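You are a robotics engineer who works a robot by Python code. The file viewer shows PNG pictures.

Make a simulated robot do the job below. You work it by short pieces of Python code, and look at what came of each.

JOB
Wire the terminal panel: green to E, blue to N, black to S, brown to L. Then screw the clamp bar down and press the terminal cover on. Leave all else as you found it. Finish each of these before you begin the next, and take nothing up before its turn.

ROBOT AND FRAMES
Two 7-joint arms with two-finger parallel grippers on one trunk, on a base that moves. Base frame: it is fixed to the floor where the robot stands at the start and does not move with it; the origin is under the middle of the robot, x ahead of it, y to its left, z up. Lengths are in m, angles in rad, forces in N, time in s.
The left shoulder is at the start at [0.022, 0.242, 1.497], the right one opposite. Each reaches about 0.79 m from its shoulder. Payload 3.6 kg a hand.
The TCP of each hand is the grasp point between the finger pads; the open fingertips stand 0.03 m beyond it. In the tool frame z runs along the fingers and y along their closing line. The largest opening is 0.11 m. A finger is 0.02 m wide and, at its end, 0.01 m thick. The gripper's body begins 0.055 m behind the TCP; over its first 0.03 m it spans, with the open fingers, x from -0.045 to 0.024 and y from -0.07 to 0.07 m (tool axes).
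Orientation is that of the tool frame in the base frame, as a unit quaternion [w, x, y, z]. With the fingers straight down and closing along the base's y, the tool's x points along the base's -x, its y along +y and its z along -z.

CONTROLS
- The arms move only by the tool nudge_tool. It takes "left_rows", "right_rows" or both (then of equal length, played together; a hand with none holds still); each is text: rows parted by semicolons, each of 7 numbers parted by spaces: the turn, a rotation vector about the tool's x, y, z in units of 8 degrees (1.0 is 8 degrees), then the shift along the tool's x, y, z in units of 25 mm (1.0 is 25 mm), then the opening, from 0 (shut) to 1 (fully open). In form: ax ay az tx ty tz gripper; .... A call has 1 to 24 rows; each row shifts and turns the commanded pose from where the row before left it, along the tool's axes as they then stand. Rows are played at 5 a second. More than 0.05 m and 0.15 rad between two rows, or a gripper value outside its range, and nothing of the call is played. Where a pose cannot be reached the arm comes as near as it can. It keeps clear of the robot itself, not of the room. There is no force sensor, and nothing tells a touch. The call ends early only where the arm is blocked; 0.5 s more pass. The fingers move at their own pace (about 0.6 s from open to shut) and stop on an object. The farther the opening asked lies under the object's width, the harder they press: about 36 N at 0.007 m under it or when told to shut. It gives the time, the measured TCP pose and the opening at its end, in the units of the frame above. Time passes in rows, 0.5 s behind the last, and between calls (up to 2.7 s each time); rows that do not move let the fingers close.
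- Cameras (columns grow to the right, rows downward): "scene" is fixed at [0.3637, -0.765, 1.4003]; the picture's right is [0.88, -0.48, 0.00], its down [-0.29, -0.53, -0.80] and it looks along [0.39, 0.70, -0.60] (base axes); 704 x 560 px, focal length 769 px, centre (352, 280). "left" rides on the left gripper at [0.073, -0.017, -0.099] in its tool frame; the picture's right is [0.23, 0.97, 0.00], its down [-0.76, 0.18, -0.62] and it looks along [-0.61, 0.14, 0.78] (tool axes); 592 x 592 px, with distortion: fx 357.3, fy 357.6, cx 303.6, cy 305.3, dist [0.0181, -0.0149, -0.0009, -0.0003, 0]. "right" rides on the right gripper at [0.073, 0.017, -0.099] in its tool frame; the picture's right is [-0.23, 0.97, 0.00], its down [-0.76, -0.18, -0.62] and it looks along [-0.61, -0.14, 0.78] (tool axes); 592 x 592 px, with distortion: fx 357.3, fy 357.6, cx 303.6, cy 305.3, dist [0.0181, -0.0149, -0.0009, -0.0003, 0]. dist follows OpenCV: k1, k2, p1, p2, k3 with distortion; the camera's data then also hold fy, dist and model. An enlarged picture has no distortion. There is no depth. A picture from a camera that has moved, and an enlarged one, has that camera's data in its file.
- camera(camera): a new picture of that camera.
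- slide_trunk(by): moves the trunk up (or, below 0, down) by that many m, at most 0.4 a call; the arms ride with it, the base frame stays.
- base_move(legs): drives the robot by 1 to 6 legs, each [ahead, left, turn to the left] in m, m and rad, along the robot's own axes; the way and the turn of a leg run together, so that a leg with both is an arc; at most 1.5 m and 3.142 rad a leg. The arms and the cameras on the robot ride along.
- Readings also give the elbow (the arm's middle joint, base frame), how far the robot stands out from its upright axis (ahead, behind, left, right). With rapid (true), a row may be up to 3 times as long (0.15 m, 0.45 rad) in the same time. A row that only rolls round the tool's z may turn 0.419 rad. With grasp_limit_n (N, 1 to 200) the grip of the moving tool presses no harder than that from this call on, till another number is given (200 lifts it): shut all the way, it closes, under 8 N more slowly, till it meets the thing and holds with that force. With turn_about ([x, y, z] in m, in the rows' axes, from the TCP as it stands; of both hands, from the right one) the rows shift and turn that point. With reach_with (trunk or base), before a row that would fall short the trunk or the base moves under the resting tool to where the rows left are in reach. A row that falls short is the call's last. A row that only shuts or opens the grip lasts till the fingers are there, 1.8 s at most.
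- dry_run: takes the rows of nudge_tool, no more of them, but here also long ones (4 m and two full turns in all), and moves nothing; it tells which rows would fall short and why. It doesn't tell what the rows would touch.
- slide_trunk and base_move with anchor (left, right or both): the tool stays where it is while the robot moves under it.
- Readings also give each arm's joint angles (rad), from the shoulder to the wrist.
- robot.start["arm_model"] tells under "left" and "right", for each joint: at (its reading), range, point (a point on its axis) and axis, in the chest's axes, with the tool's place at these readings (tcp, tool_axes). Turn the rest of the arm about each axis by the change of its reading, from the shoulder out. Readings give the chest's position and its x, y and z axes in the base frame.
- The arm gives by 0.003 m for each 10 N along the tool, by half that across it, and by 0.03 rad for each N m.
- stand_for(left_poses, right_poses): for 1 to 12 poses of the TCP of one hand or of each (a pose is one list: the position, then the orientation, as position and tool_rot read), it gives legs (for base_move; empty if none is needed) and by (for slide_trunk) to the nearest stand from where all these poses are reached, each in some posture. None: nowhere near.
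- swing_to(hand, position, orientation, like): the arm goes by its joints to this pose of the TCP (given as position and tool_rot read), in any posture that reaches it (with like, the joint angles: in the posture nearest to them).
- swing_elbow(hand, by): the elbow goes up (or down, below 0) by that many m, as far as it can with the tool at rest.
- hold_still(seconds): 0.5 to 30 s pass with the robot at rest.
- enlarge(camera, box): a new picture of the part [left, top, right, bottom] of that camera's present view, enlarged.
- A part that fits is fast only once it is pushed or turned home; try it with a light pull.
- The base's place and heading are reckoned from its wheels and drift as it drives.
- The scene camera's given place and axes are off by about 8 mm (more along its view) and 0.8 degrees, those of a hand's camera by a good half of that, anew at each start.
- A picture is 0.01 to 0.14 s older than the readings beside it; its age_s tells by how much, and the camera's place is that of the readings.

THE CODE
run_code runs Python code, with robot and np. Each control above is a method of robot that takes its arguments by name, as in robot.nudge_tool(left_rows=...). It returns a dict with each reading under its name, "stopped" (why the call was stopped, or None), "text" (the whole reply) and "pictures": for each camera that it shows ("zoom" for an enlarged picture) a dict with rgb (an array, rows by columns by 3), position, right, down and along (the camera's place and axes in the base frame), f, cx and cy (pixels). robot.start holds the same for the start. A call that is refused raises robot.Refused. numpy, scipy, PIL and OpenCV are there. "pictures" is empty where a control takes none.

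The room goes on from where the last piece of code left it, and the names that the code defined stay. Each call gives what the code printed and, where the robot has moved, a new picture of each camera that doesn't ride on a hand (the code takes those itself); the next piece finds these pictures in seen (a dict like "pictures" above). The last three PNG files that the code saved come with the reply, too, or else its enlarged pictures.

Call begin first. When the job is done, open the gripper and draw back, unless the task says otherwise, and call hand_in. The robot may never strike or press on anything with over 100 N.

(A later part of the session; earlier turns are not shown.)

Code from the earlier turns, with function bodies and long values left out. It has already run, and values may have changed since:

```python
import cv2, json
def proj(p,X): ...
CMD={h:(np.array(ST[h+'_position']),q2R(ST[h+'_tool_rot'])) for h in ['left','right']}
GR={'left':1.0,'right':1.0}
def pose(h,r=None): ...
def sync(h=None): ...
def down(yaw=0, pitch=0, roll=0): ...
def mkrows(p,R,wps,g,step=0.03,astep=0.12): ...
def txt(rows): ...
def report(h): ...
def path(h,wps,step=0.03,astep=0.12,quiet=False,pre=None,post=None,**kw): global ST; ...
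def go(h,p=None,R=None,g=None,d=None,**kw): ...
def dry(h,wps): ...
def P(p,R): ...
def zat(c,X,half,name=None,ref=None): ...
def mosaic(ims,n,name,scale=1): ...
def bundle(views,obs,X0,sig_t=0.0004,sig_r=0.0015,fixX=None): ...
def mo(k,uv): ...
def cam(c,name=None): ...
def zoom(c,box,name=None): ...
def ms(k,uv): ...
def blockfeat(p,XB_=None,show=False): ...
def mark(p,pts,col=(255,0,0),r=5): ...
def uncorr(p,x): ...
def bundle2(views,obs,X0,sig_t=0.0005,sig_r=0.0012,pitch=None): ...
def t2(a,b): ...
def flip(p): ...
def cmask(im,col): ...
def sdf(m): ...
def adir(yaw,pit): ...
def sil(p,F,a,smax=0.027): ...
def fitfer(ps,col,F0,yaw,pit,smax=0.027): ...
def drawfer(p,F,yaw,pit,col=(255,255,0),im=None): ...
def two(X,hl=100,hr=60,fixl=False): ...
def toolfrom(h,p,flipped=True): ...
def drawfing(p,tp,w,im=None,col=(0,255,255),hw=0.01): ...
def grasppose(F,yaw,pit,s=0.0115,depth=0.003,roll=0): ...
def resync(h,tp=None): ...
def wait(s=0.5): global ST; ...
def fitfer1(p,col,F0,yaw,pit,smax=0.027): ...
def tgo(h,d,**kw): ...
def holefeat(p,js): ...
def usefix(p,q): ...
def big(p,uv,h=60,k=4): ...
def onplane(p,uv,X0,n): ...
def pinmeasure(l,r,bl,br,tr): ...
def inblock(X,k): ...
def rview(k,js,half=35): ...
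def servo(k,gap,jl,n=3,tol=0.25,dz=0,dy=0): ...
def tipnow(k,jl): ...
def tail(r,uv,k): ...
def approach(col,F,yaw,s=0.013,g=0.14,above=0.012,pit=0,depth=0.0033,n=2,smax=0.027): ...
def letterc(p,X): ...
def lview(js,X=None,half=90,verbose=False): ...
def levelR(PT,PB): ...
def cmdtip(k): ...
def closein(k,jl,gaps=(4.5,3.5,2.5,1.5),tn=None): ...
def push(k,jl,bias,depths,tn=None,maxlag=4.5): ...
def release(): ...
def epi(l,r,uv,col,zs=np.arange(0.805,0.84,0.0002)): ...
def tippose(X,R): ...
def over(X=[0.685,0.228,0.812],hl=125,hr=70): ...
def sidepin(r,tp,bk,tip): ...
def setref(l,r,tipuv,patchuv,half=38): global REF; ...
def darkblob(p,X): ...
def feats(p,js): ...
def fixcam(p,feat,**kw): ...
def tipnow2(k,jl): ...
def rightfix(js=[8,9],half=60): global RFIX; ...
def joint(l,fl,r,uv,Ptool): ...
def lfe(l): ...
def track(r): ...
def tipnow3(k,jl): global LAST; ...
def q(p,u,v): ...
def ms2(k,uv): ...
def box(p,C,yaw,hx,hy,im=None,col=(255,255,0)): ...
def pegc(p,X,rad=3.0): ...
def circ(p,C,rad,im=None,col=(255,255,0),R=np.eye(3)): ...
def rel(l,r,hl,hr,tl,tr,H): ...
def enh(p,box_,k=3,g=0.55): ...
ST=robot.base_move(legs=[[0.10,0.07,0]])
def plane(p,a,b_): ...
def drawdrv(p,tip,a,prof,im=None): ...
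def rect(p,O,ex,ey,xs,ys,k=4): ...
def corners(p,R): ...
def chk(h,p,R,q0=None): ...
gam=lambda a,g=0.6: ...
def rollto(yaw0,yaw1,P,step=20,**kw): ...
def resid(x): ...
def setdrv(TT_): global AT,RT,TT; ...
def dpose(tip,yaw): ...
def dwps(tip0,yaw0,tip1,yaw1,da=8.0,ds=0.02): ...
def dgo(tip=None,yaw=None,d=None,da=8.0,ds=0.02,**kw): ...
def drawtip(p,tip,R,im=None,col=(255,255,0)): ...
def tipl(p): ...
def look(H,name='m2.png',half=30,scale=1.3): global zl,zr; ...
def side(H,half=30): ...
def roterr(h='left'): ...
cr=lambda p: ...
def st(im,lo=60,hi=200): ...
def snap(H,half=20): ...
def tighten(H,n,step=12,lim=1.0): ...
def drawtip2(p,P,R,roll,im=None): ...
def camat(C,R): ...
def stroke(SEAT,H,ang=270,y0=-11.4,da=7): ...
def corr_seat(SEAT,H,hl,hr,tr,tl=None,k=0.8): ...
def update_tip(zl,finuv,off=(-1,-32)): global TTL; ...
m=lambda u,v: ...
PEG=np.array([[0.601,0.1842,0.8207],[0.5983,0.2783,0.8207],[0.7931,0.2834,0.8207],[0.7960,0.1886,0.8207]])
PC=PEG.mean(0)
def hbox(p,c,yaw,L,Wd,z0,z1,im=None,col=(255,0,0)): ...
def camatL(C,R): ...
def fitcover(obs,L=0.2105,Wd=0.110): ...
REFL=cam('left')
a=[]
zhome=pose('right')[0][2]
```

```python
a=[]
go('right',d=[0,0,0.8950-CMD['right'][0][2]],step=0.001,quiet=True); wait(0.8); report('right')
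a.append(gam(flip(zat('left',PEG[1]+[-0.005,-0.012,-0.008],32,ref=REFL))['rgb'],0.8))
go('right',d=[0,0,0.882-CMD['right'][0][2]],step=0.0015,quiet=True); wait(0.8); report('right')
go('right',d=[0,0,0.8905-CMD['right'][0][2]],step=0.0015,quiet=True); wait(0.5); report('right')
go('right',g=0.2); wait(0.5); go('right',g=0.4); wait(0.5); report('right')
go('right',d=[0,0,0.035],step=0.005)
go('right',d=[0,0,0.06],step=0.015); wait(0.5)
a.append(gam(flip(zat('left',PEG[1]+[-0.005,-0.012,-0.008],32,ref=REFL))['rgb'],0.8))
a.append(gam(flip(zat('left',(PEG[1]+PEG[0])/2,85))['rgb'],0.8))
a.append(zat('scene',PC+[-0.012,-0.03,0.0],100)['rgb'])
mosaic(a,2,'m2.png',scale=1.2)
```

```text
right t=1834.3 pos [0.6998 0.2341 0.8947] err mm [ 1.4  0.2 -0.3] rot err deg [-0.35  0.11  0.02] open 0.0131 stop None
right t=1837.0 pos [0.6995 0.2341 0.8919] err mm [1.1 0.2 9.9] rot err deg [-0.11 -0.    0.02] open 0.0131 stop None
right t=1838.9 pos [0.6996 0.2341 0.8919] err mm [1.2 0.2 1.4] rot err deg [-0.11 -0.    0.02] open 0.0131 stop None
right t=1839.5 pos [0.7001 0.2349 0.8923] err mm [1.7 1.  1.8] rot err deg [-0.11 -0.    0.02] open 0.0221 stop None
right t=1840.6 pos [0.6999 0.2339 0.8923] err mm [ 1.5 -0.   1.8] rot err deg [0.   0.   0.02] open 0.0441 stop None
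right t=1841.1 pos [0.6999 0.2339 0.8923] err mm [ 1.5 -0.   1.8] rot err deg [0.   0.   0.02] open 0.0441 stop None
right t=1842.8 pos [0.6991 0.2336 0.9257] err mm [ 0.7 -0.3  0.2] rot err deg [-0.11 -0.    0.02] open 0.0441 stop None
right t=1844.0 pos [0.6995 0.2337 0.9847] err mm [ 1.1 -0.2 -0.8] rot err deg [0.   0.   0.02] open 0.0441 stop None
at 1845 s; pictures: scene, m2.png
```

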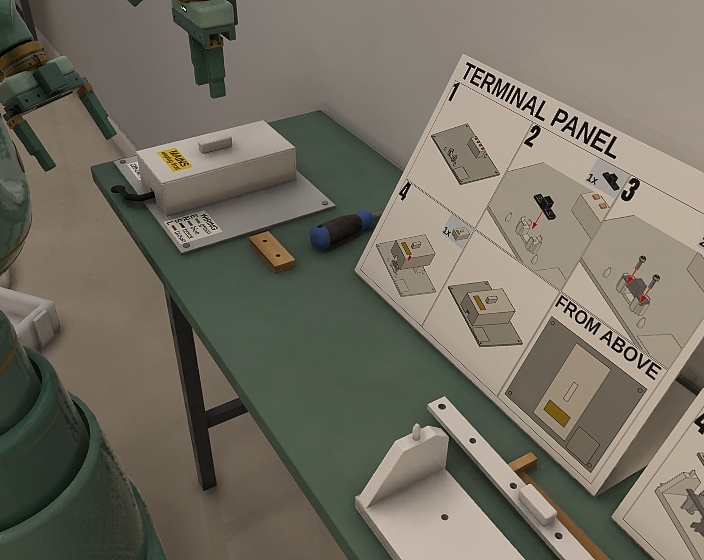

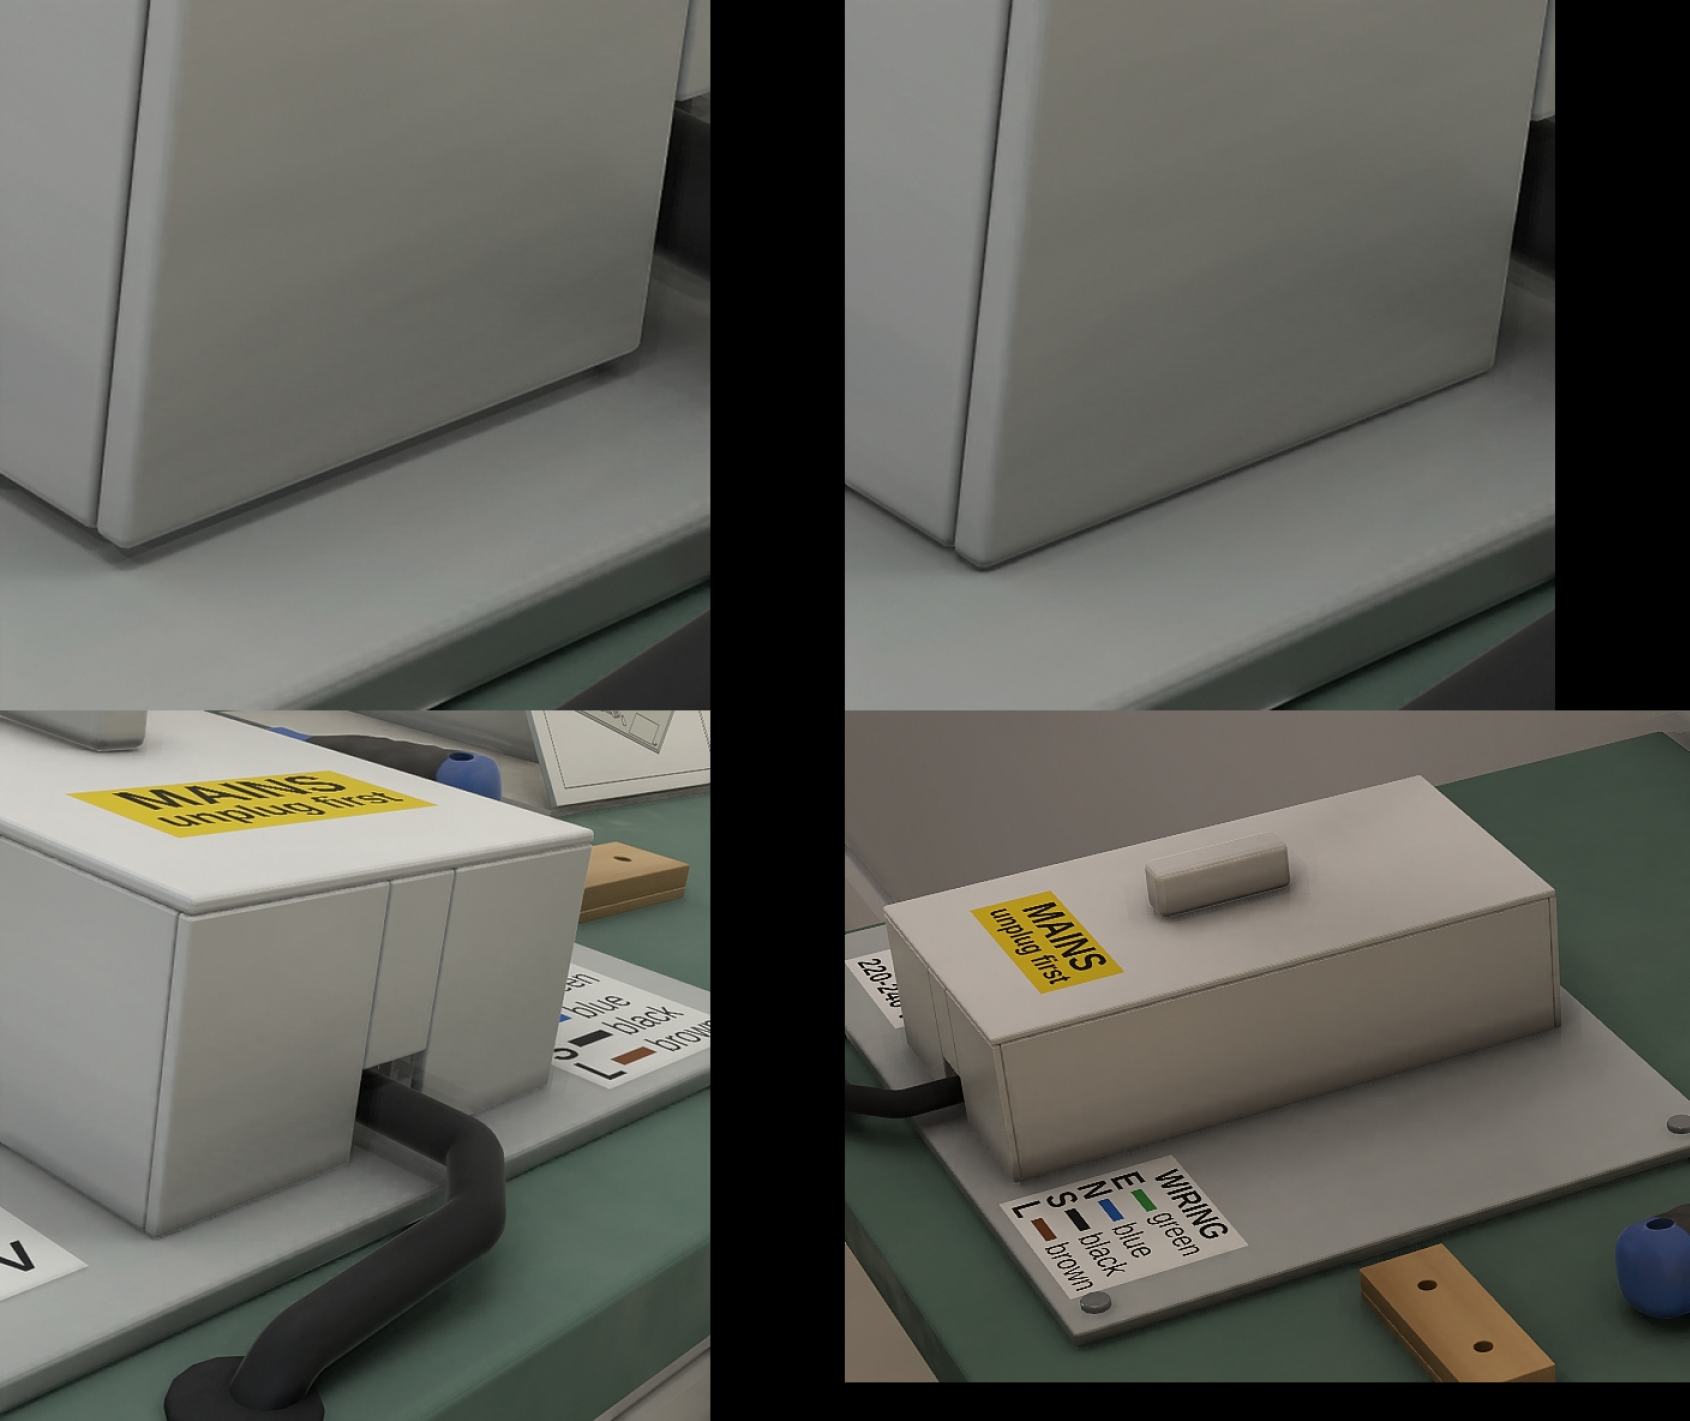

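```python
REFL=cam('left'); TGT=(PEG[1]+PEG[0])/2
def zpic(): return flip(zat('left',TGT,85,ref=REFL))
Z0=zpic(); G0=cv2.cvtColor(Z0['rgb'],cv2.COLOR_RGB2GRAY).astype(np.float32)
def match(G,box_):
    x0,y0,x1,y1=box_; T_=G0[y0:y1,x0:x1]; M=cv2.matchTemplate(G,T_,cv2.TM_CCOEFF_NORMED); _,mx,_,(u,v)=cv2.minMaxLoc(M)
    def sub(a,b,c): return 0.5*(a-c)/(a-2*b+c)
    du=sub(M[v,u-1],M[v,u],M[v,u+1]) if 0<u<M.shape[1]-1 else 0; dv=sub(M[v-1,u],M[v,u],M[v+1,u]) if 0<v<M.shape[0]-1 else 0
    return np.array([u+du-x0,v+dv-y0]),mx
LB=np.array([0.63,0.232,0.8565]); sc=(proj(Z0,LB+[0,0,0.001])-proj(Z0,LB))[0]; print(sc)
def lift():
    G=cv2.cvtColor(zpic()['rgb'],cv2.COLOR_RGB2GRAY).astype(np.float32)
    a_,s1=match(G,(130,62,300,100)); b_,s2=match(G,(478,250,560,310))
    return round(float((a_-b_)[1]/sc[1]),2),round(float((a_-b_)[0]),1),round(min(s1,s2),2)
print(lift())
go('right',d=[0,0,-0.07],step=0.012,quiet=True)
go('right',d=[0,0,0.8928-CMD['right'][0][2]],step=0.003); wait(0.5)
go('right',g=0,grasp_limit_n=15,quiet=True); wait(1.0)
go('right',g=0,grasp_limit_n=200,quiet=True); wait(0.6); report('right'); print(lift())
for k in range(10):
    go('right',d=[0,0,0.0006],quiet=True); wait(0.5)
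    L_=lift(); print(round(CMD['right'][0][2],4),pose('right')[0].round(4),L_)
    if L_[0]>2.5: break
```

```text
[ 0.5203 -4.2743]
(-0.0, 0.0, 1.0)
right t=1848.0 pos [0.7006 0.2362 0.8936] err mm [2.2 2.3 0.8] rot err deg [-0.12  0.11  0.02] open 0.0441 stop None
right t=1852.6 pos [0.6999 0.234  0.8924] err mm [ 1.5  0.1 -0.4] rot err deg [-0.46 -0.12  0.02] open 0.0129 stop None
(0.01, -1.5, 0.92)
0.8934 [0.6999 0.234  0.8924] (-0.15, -0.2, 0.89)
0.894 [0.6999 0.234  0.8924] (-0.12, 0.2, 0.9)
0.8946 [0.6999 0.234  0.8924] (-0.01, -0.5, 0.97)
0.8952 [0.6999 0.234  0.8924] (0.0, -0.2, 0.99)
0.8958 [0.6999 0.234  0.8924] (0.01, -0.2, 0.98)
0.8964 [0.6999 0.2346 0.8956] (2.73, 0.8, 0.89)
at 1858 s; pictures: scene, 2282_zoom.png, 2285_zoom.png, 2288_zoom.png
```

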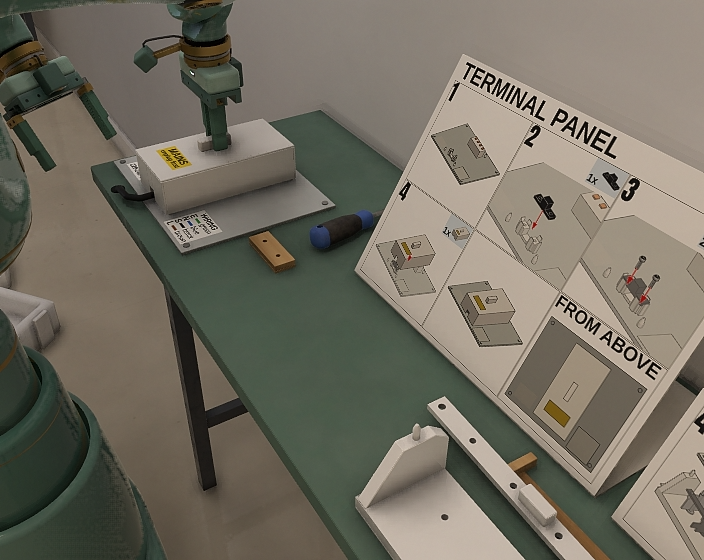

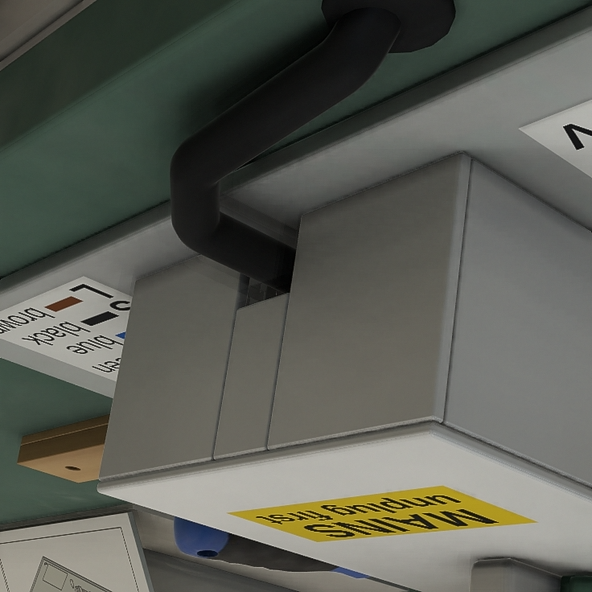

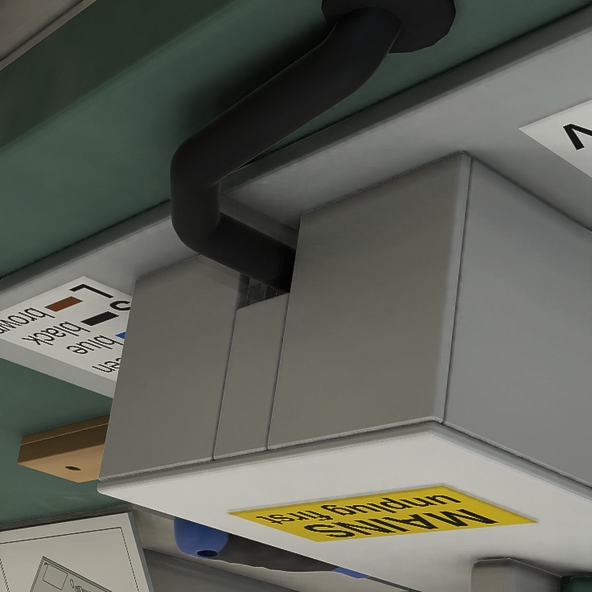

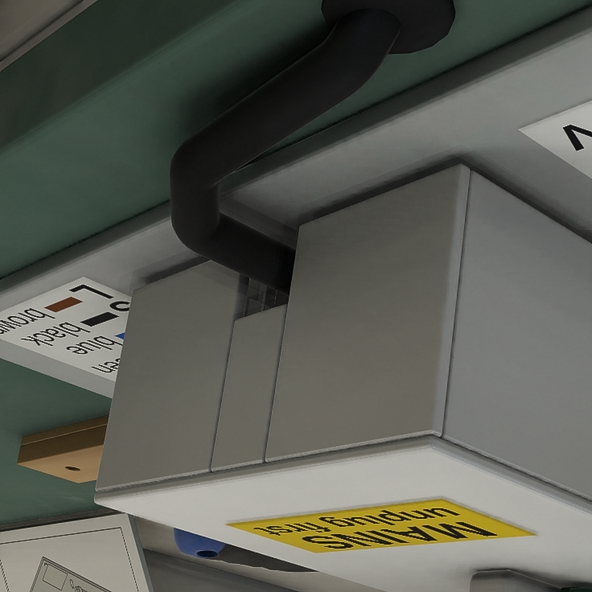

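```python
for k in range(7):
    go('right',d=[0,0,0.0006],quiet=True); wait(0.5)
    L_=lift(); print('up',round(CMD['right'][0][2],4),pose('right')[0].round(4),L_)
for k in range(16):
    go('right',d=[0,0,-0.0008],quiet=True); wait(0.5)
    L_=lift(); print('down',round(CMD['right'][0][2],4),pose('right')[0].round(4),L_)
mosaic([zpic()],1,'m2.png')
```

```text
up 0.897 [0.6998 0.2346 0.8955] (2.58, 1.7, 0.9)
up 0.8976 [0.7    0.2349 0.8961] (3.3, 1.0, 0.91)
up 0.8982 [0.6994 0.2346 0.8981] (3.79, 2.5, 0.82)
up 0.8988 [0.6996 0.2353 0.8968] (4.47, 1.8, 0.85)
up 0.8994 [0.7004 0.2342 0.8983] (5.8, 1.0, 0.64)
up 0.9 [0.7    0.2338 0.8998] (6.53, 2.4, 0.67)
up 0.9006 [0.7003 0.234  0.9002] (7.19, -0.6, 0.65)
down 0.8998 [0.6999 0.2341 0.8998] (6.53, 1.5, 0.76)
down 0.899 [0.7012 0.2345 0.8983] (5.39, -0.0, 0.9)
down 0.8982 [0.7011 0.2349 0.898 ] (5.11, -1.9, 0.89)
down 0.8974 [0.6996 0.2349 0.8962] (3.46, -1.4, 0.86)
down 0.8966 [0.6992 0.2351 0.8951] (2.8, -0.5, 0.93)
down 0.8958 [0.6994 0.2335 0.8943] (2.12, -1.2, 0.9)
down 0.895 [0.6996 0.2343 0.8946] (1.44, -2.8, 0.9)
down 0.8942 [0.7001 0.2337 0.8929] (-0.0, -1.1, 0.95)
down 0.8934 [0.7001 0.2337 0.8929] (0.02, -1.1, 0.95)
down 0.8926 [0.7001 0.2337 0.8929] (-0.02, -1.1, 0.98)
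down 0.8918 [0.7001 0.2337 0.8929] (0.01, -1.6, 0.93)
down 0.891 [0.7001 0.2337 0.8929] (-0.02, -1.7, 0.95)
down 0.8902 [0.7001 0.2337 0.8929] (-0.17, -0.1, 0.89)
down 0.8894 [0.7001 0.2337 0.8929] (-0.19, -0.6, 0.93)
down 0.8886 [0.7001 0.2337 0.8928] (-0.16, -0.8, 0.95)
down 0.8878 [0.7001 0.2337 0.8928] (-0.18, -1.0, 0.95)
at 1880 s; pictures: scene, m2.png
```

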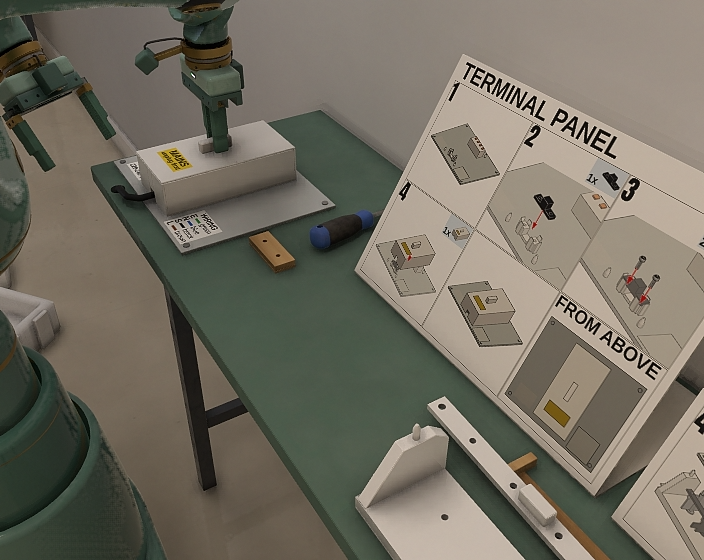

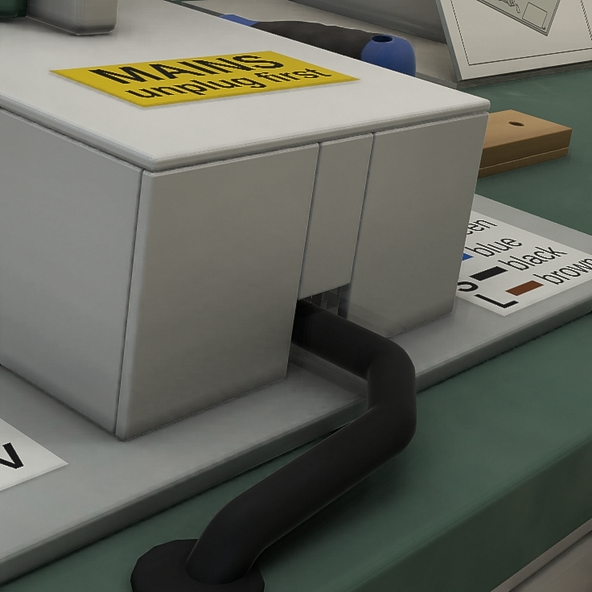

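```python
for k in range(5):
    ok=go('right',d=[0,0,-0.0019],step=0.001,quiet=True); wait(0.5)
    L_=lift(); print('press',round(CMD['right'][0][2],4),pose('right')[0].round(4),roterr('right').round(2),L_)
    if not ok: break
go('right',d=[0,0,0.8915-CMD['right'][0][2]],step=0.001,quiet=True); wait(0.7)
print('eased',round(CMD['right'][0][2],4),pose('right')[0].round(4),lift())
for k in range(9):
    go('right',d=[0,0,0.0007],quiet=True); wait(0.5)
    L_=lift(); print('pull',round(CMD['right'][0][2],4),pose('right')[0].round(4),L_)
    if L_[0]>0.6: break
mosaic([zpic()],1,'m2.png')
```

```text
press 0.8859 [0.7001 0.2337 0.8928] [-0.23 -0.12  0.02] (-0.16, -1.6, 0.88)
press 0.884 [0.7001 0.2337 0.8928] [-0.23 -0.12  0.02] (-0.08, -3.4, 0.88)
press 0.8821 [0.7001 0.2337 0.8928] [-0.23 -0.23  0.02] (-0.26, -2.2, 0.94)
press 0.8802 [0.7001 0.2337 0.8928] [-0.23 -0.23  0.02] (-0.27, -3.1, 0.92)
press 0.8783 [0.7001 0.2337 0.8928] [-0.11 -0.35 -0.1 ] (-0.45, -1.8, 0.87)
eased 0.8915 [0.7001 0.2337 0.8927] (-0.21, -0.3, 0.91)
pull 0.8922 [0.7001 0.2337 0.8927] (-0.06, -1.6, 0.93)
pull 0.8929 [0.7001 0.2337 0.8927] (-0.06, -1.2, 0.87)
pull 0.8936 [0.7001 0.2337 0.8927] (-0.04, -0.8, 0.88)
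pull 0.8943 [0.7001 0.2337 0.8927] (-0.13, 0.9, 0.91)
pull 0.895 [0.7001 0.2337 0.8927] (0.03, -1.1, 0.93)
pull 0.8957 [0.7001 0.2337 0.8927] (0.01, -1.0, 0.93)
pull 0.8964 [0.7001 0.2337 0.8927] (0.01, -0.4, 0.96)
pull 0.8971 [0.7002 0.2328 0.8961] (3.93, 1.5, 0.78)
at 1896 s; pictures: scene, m2.png
```

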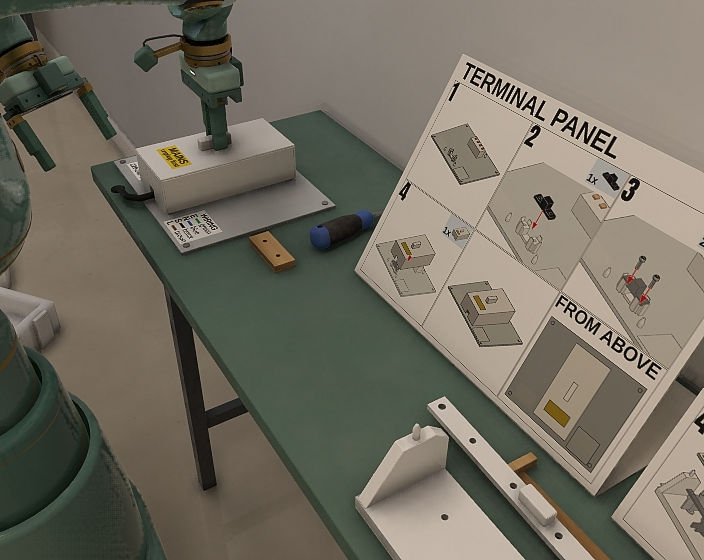

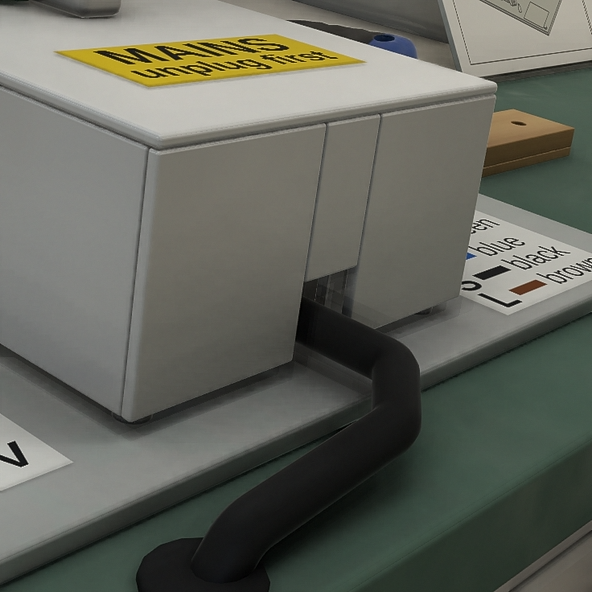

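```python
go('right',d=[0,0,0.8930-CMD['right'][0][2]],step=0.0008,quiet=True); wait(0.5); print(lift())
go('right',d=[0,0,0.8825-CMD['right'][0][2]],step=0.001,quiet=True); wait(1.0); report('right'); print(lift())
go('right',d=[0,0,0.8910-CMD['right'][0][2]],step=0.001,quiet=True); wait(0.6); print(lift())
go('right',g=0.2,quiet=True); wait(0.5); go('right',g=0.45,quiet=True); wait(0.5); print(lift())
go('right',d=[0,0,0.035],step=0.005,quiet=True)
go('right',d=[0,0,0.08],g=1.0,step=0.015); wait(0.6); print(lift())
a=[gam(zpic()['rgb'],0.8)]
go('left',g=0.02,quiet=True); wait(0.5)
a.append(gam(flip(zat('left',PEG[2]+[-0.03,0,0.0],50))['rgb'],0.8))
go('left',g=1.0,quiet=True)
a.append(zat('scene',PC+[-0.012,-0.03,0.0],100)['rgb'])
a.append(gam(flip(cam('right'))['rgb'],0.8))
mosaic(a,2,'m2.png',scale=1.2)
```

```text
(-0.06, -2.9, 0.92)
right t=1900.9 pos [0.6986 0.2341 0.893 ] err mm [ 0.2  0.2 10.5] rot err deg [ 0.   -0.23  0.02] open 0.0129 stop None
(-0.49, -3.5, 0.89)
(-0.27, -2.9, 0.9)
(-0.15, 0.1, 0.93)
right t=1909.4 pos [0.6987 0.2355 1.007 ] err mm [0.3 1.6 1. ] rot err deg [-0.11 -0.    0.13] open 0.11 stop None
(-0.01, -0.2, 1.0)
at 1912 s; pictures: scene, m2.png
```

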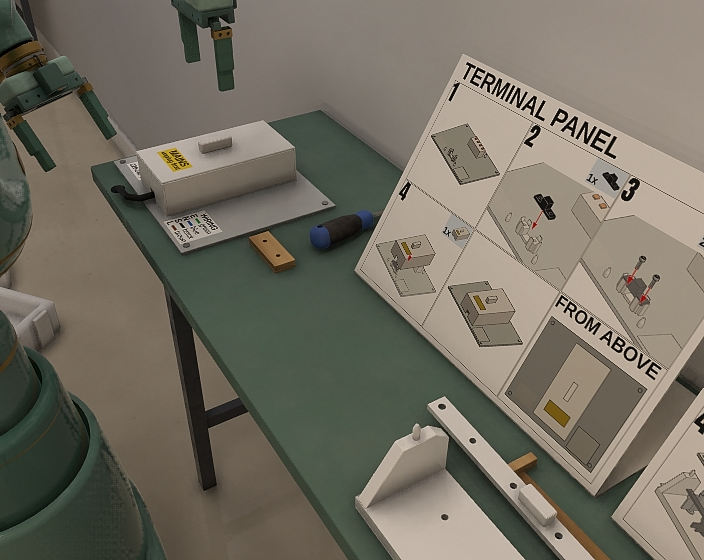

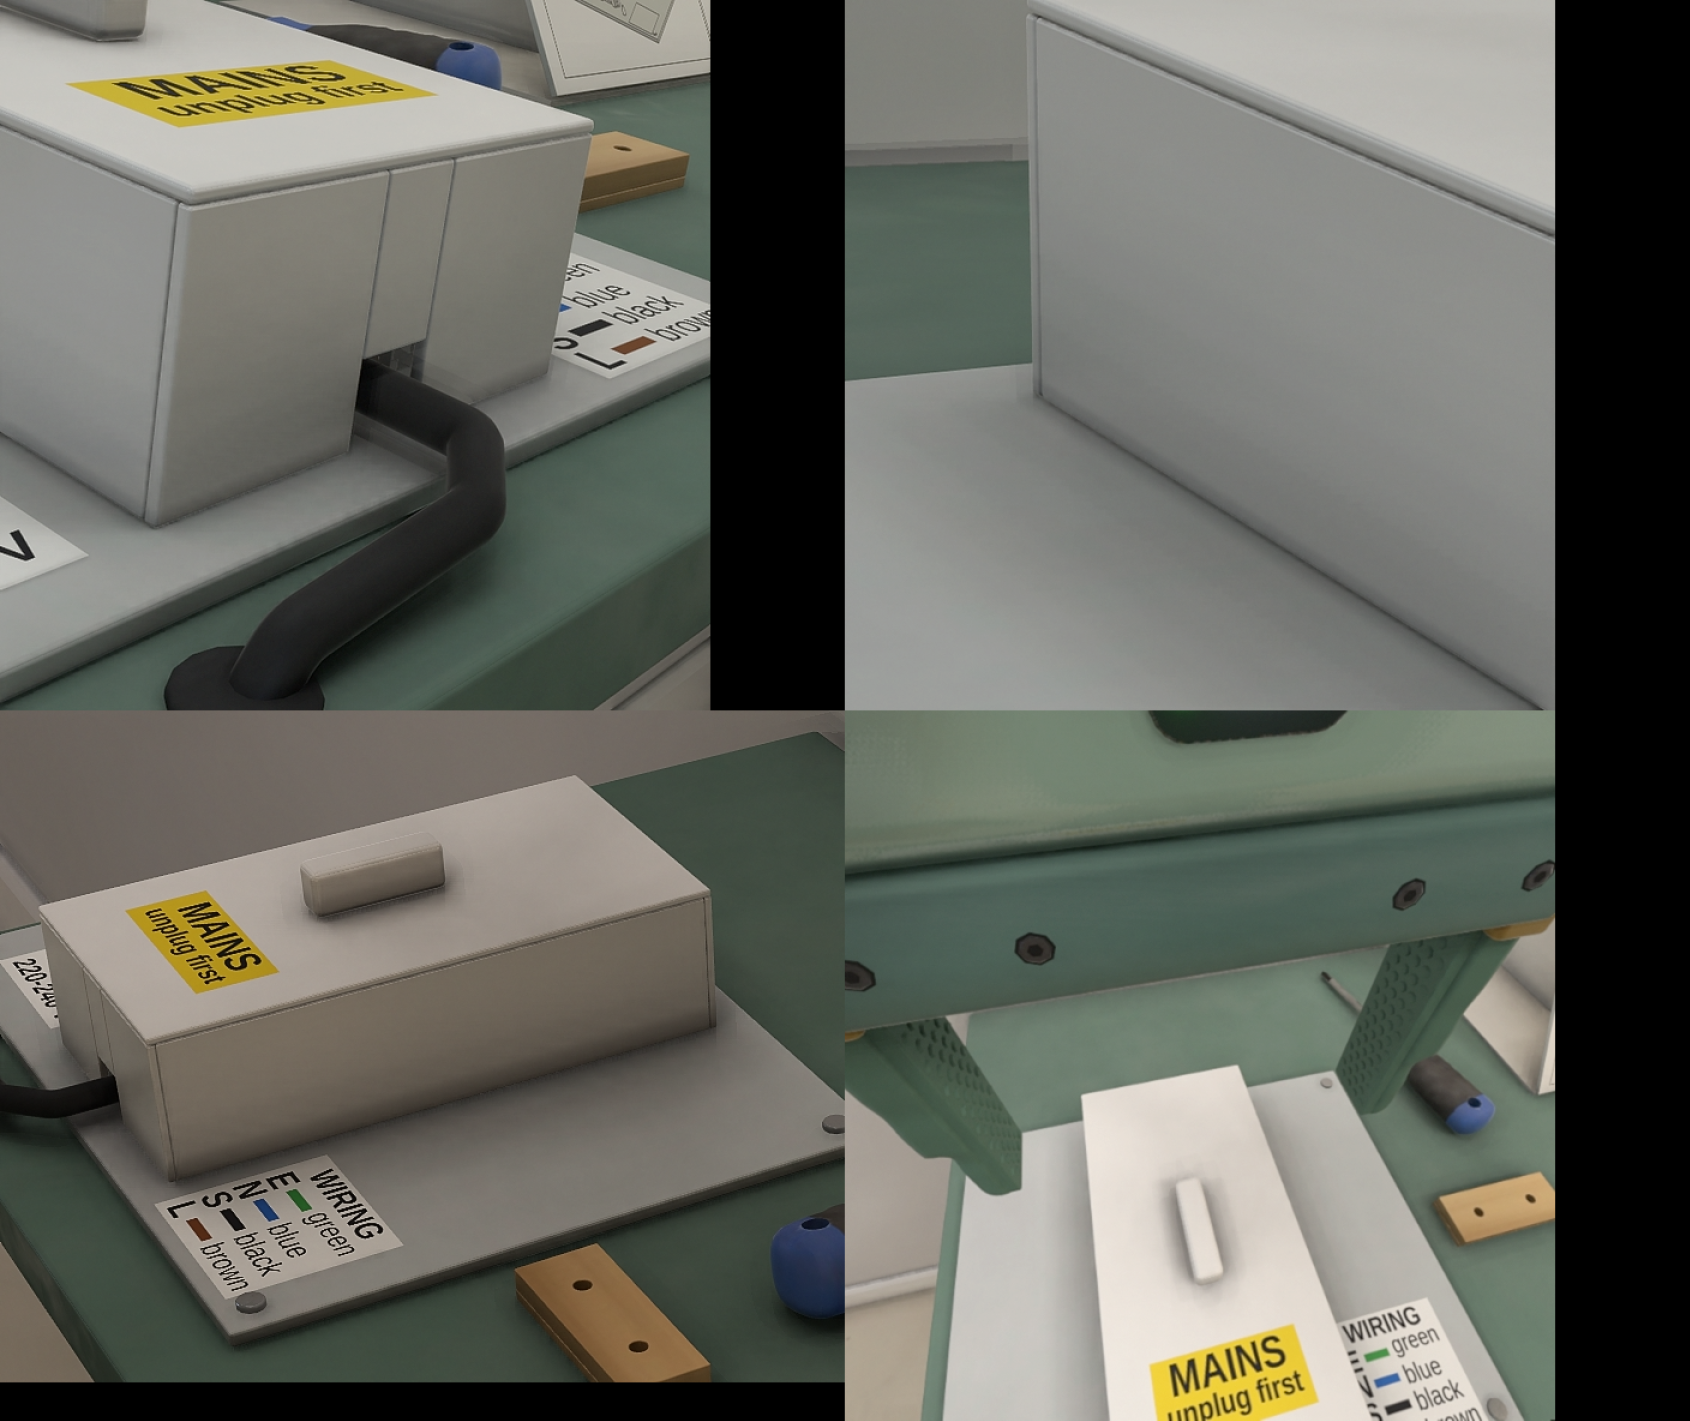

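```python
WL=[(np.array([0.52,0.42,0.98]),down(-55,25)),(np.array([0.55,0.50,1.08]),down(-40,10))]
WR=[(np.array([0.66,0.12,1.08]),down(10)),(np.array([0.58,-0.12,1.10]),down(30))]
dry('left',WL); dry('right',WR)
path('left',WL,step=0.02,astep=0.1); path('right',WR,step=0.02,astep=0.1); wait(1.0)
s=cam('scene'); s0=robot.start['pictures']['scene']['rgb']
print(lift.__name__,ST['left_opening'],ST['right_opening'])
mosaic([s0,s['rgb'],s0//2+s['rgb']//2],2,'m2.png',scale=1.2)
```

```text
left hand would fall short: row 1, 2 (row 1: joint 4 at its end (1 is at the shoulder); short by 0.084 m and 0.14 rad; another posture of the arm reaches the last pose; with reach_with the robot looks for a place from which the rows are in reach)
every row is in reach
left t=1913.4 pos [0.5179 0.3682 0.9166] err mm [ -32.1 -131.8 -163.4] rot err deg [-16.96 -13.5  -17.79] open 0.1101 stop None
right t=1918.1 pos [ 0.5808 -0.1186  1.0985] err mm [ 0.8  1.4 -1.5] rot err deg [-0.08 -0.14 -0.2 ] open 0.11 stop None
lift 0.1101 0.11
at 1919 s; pictures: scene, m2.png
```

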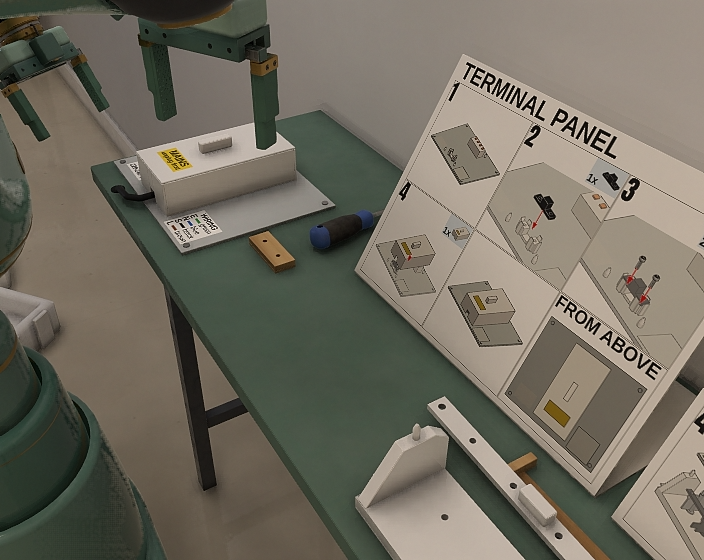

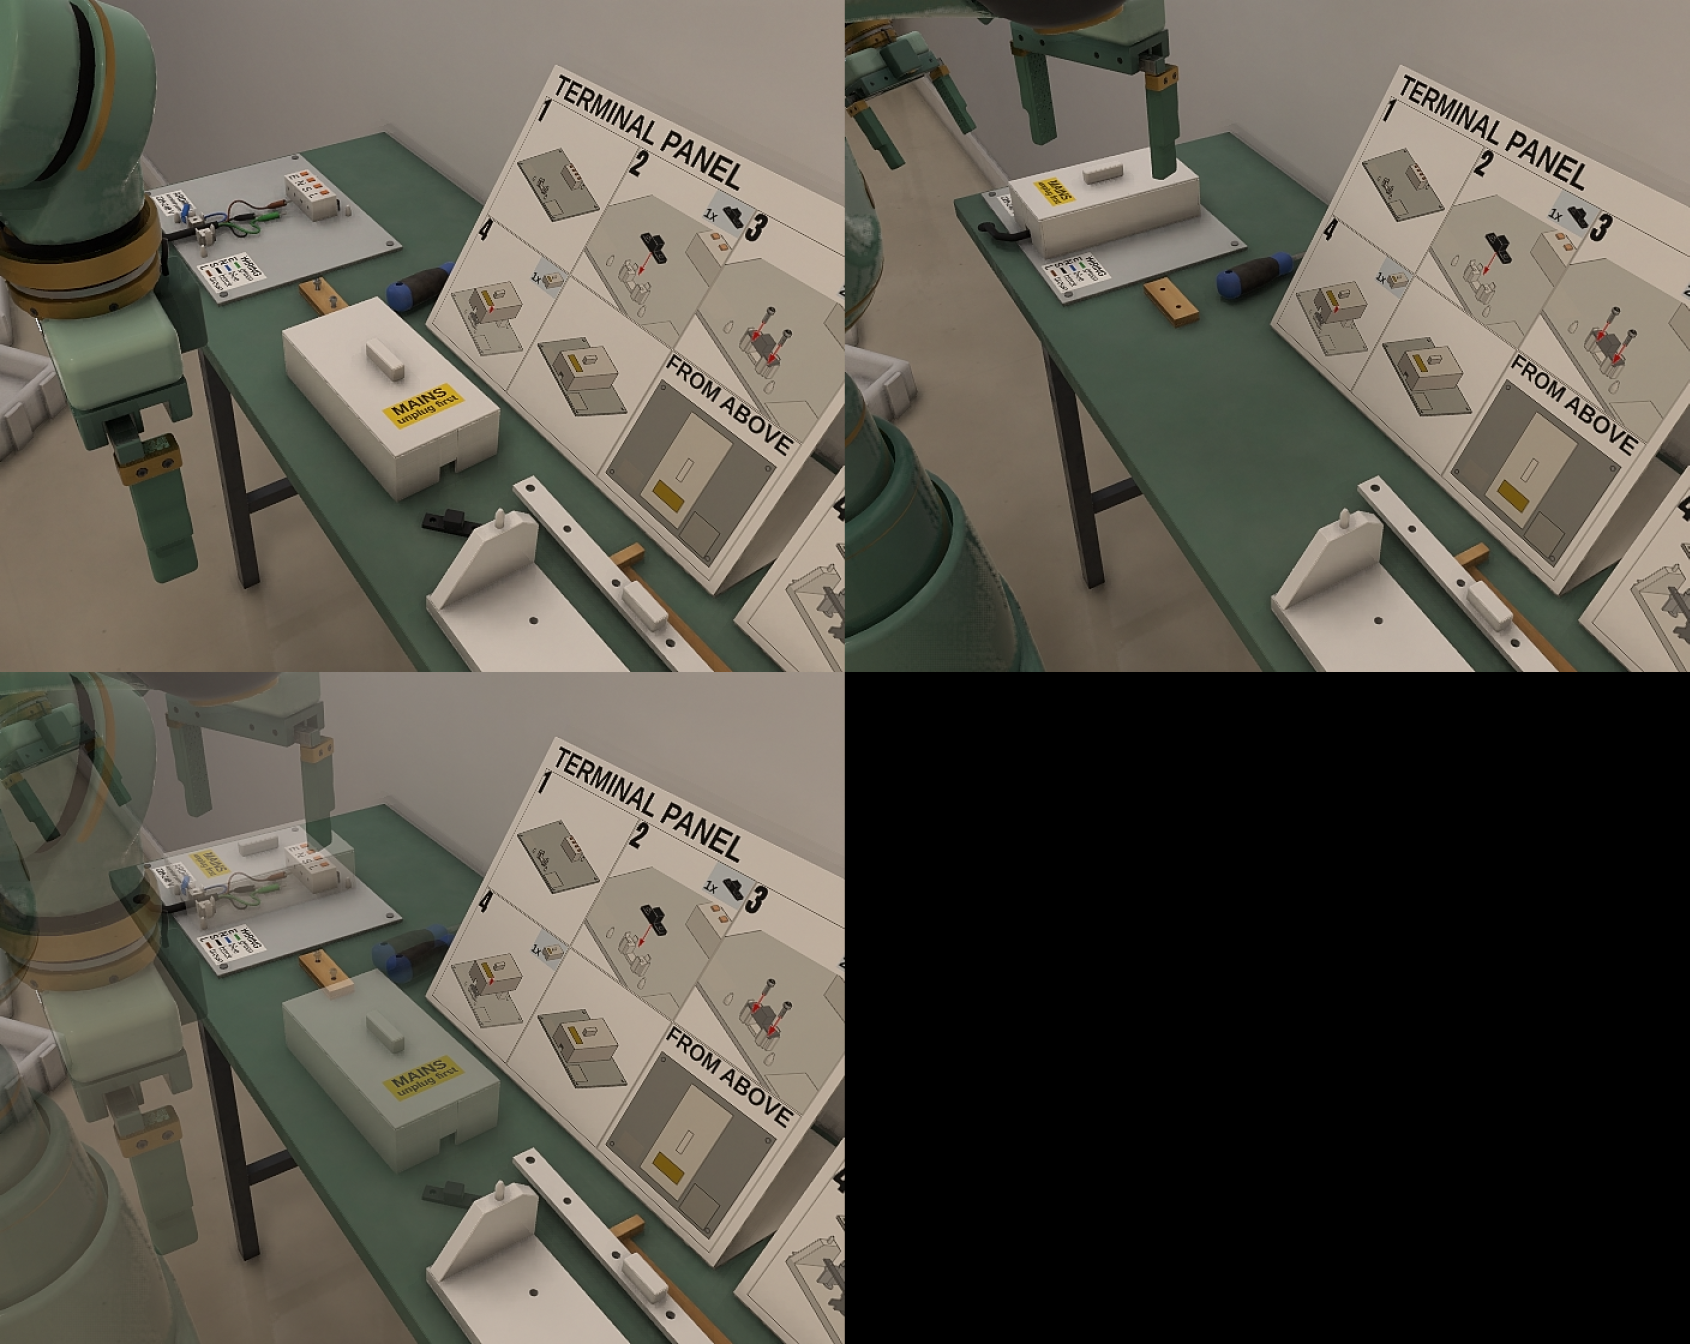

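```python
sync('left')
WL=[(np.array([0.56,0.44,0.93]),down(-75,40)),(np.array([0.64,0.52,1.03]),down(-70,25))]
rows,_,_,_=mkrows(*CMD['left'],WL,GR['left'],10,10)
t_=robot.dry_run(left_rows=txt(rows))['text']; print(t_)
if 'every row' in t_: path('left',WL,step=0.015,astep=0.08)
wait(1.0)
zs=zat('scene',PC+[0.03,-0.08,0.0],150)
mosaic([zs],1,'m2.png',scale=1.3)
```

```text
every row is in reach
left t=1922.8 pos [0.639  0.5176 1.0324] err mm [-1.  -2.4  2.4] rot err deg [-0.16 -0.31 -0.16] open 0.1101 stop None
at 1924 s; pictures: scene, m2.png
```

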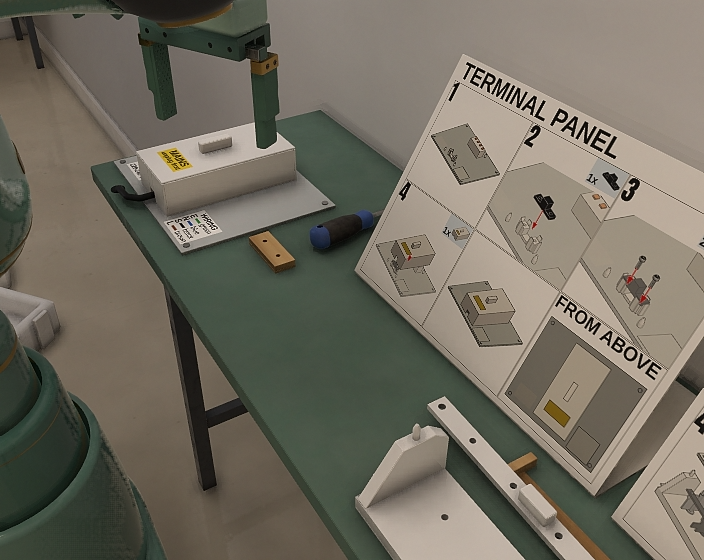

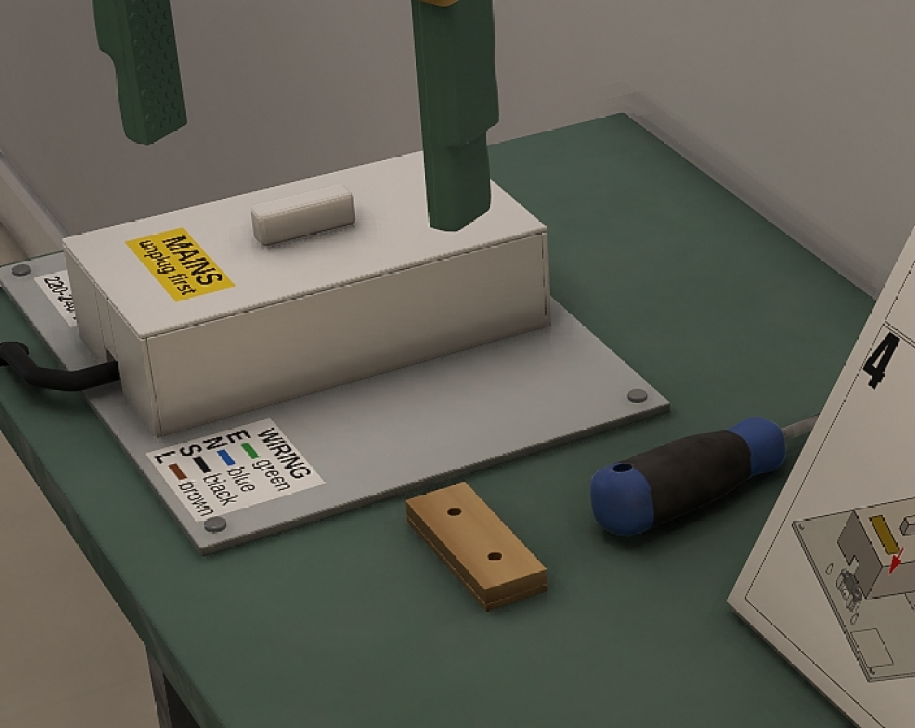

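Request:
hand_in()

```text
Handed in.
```

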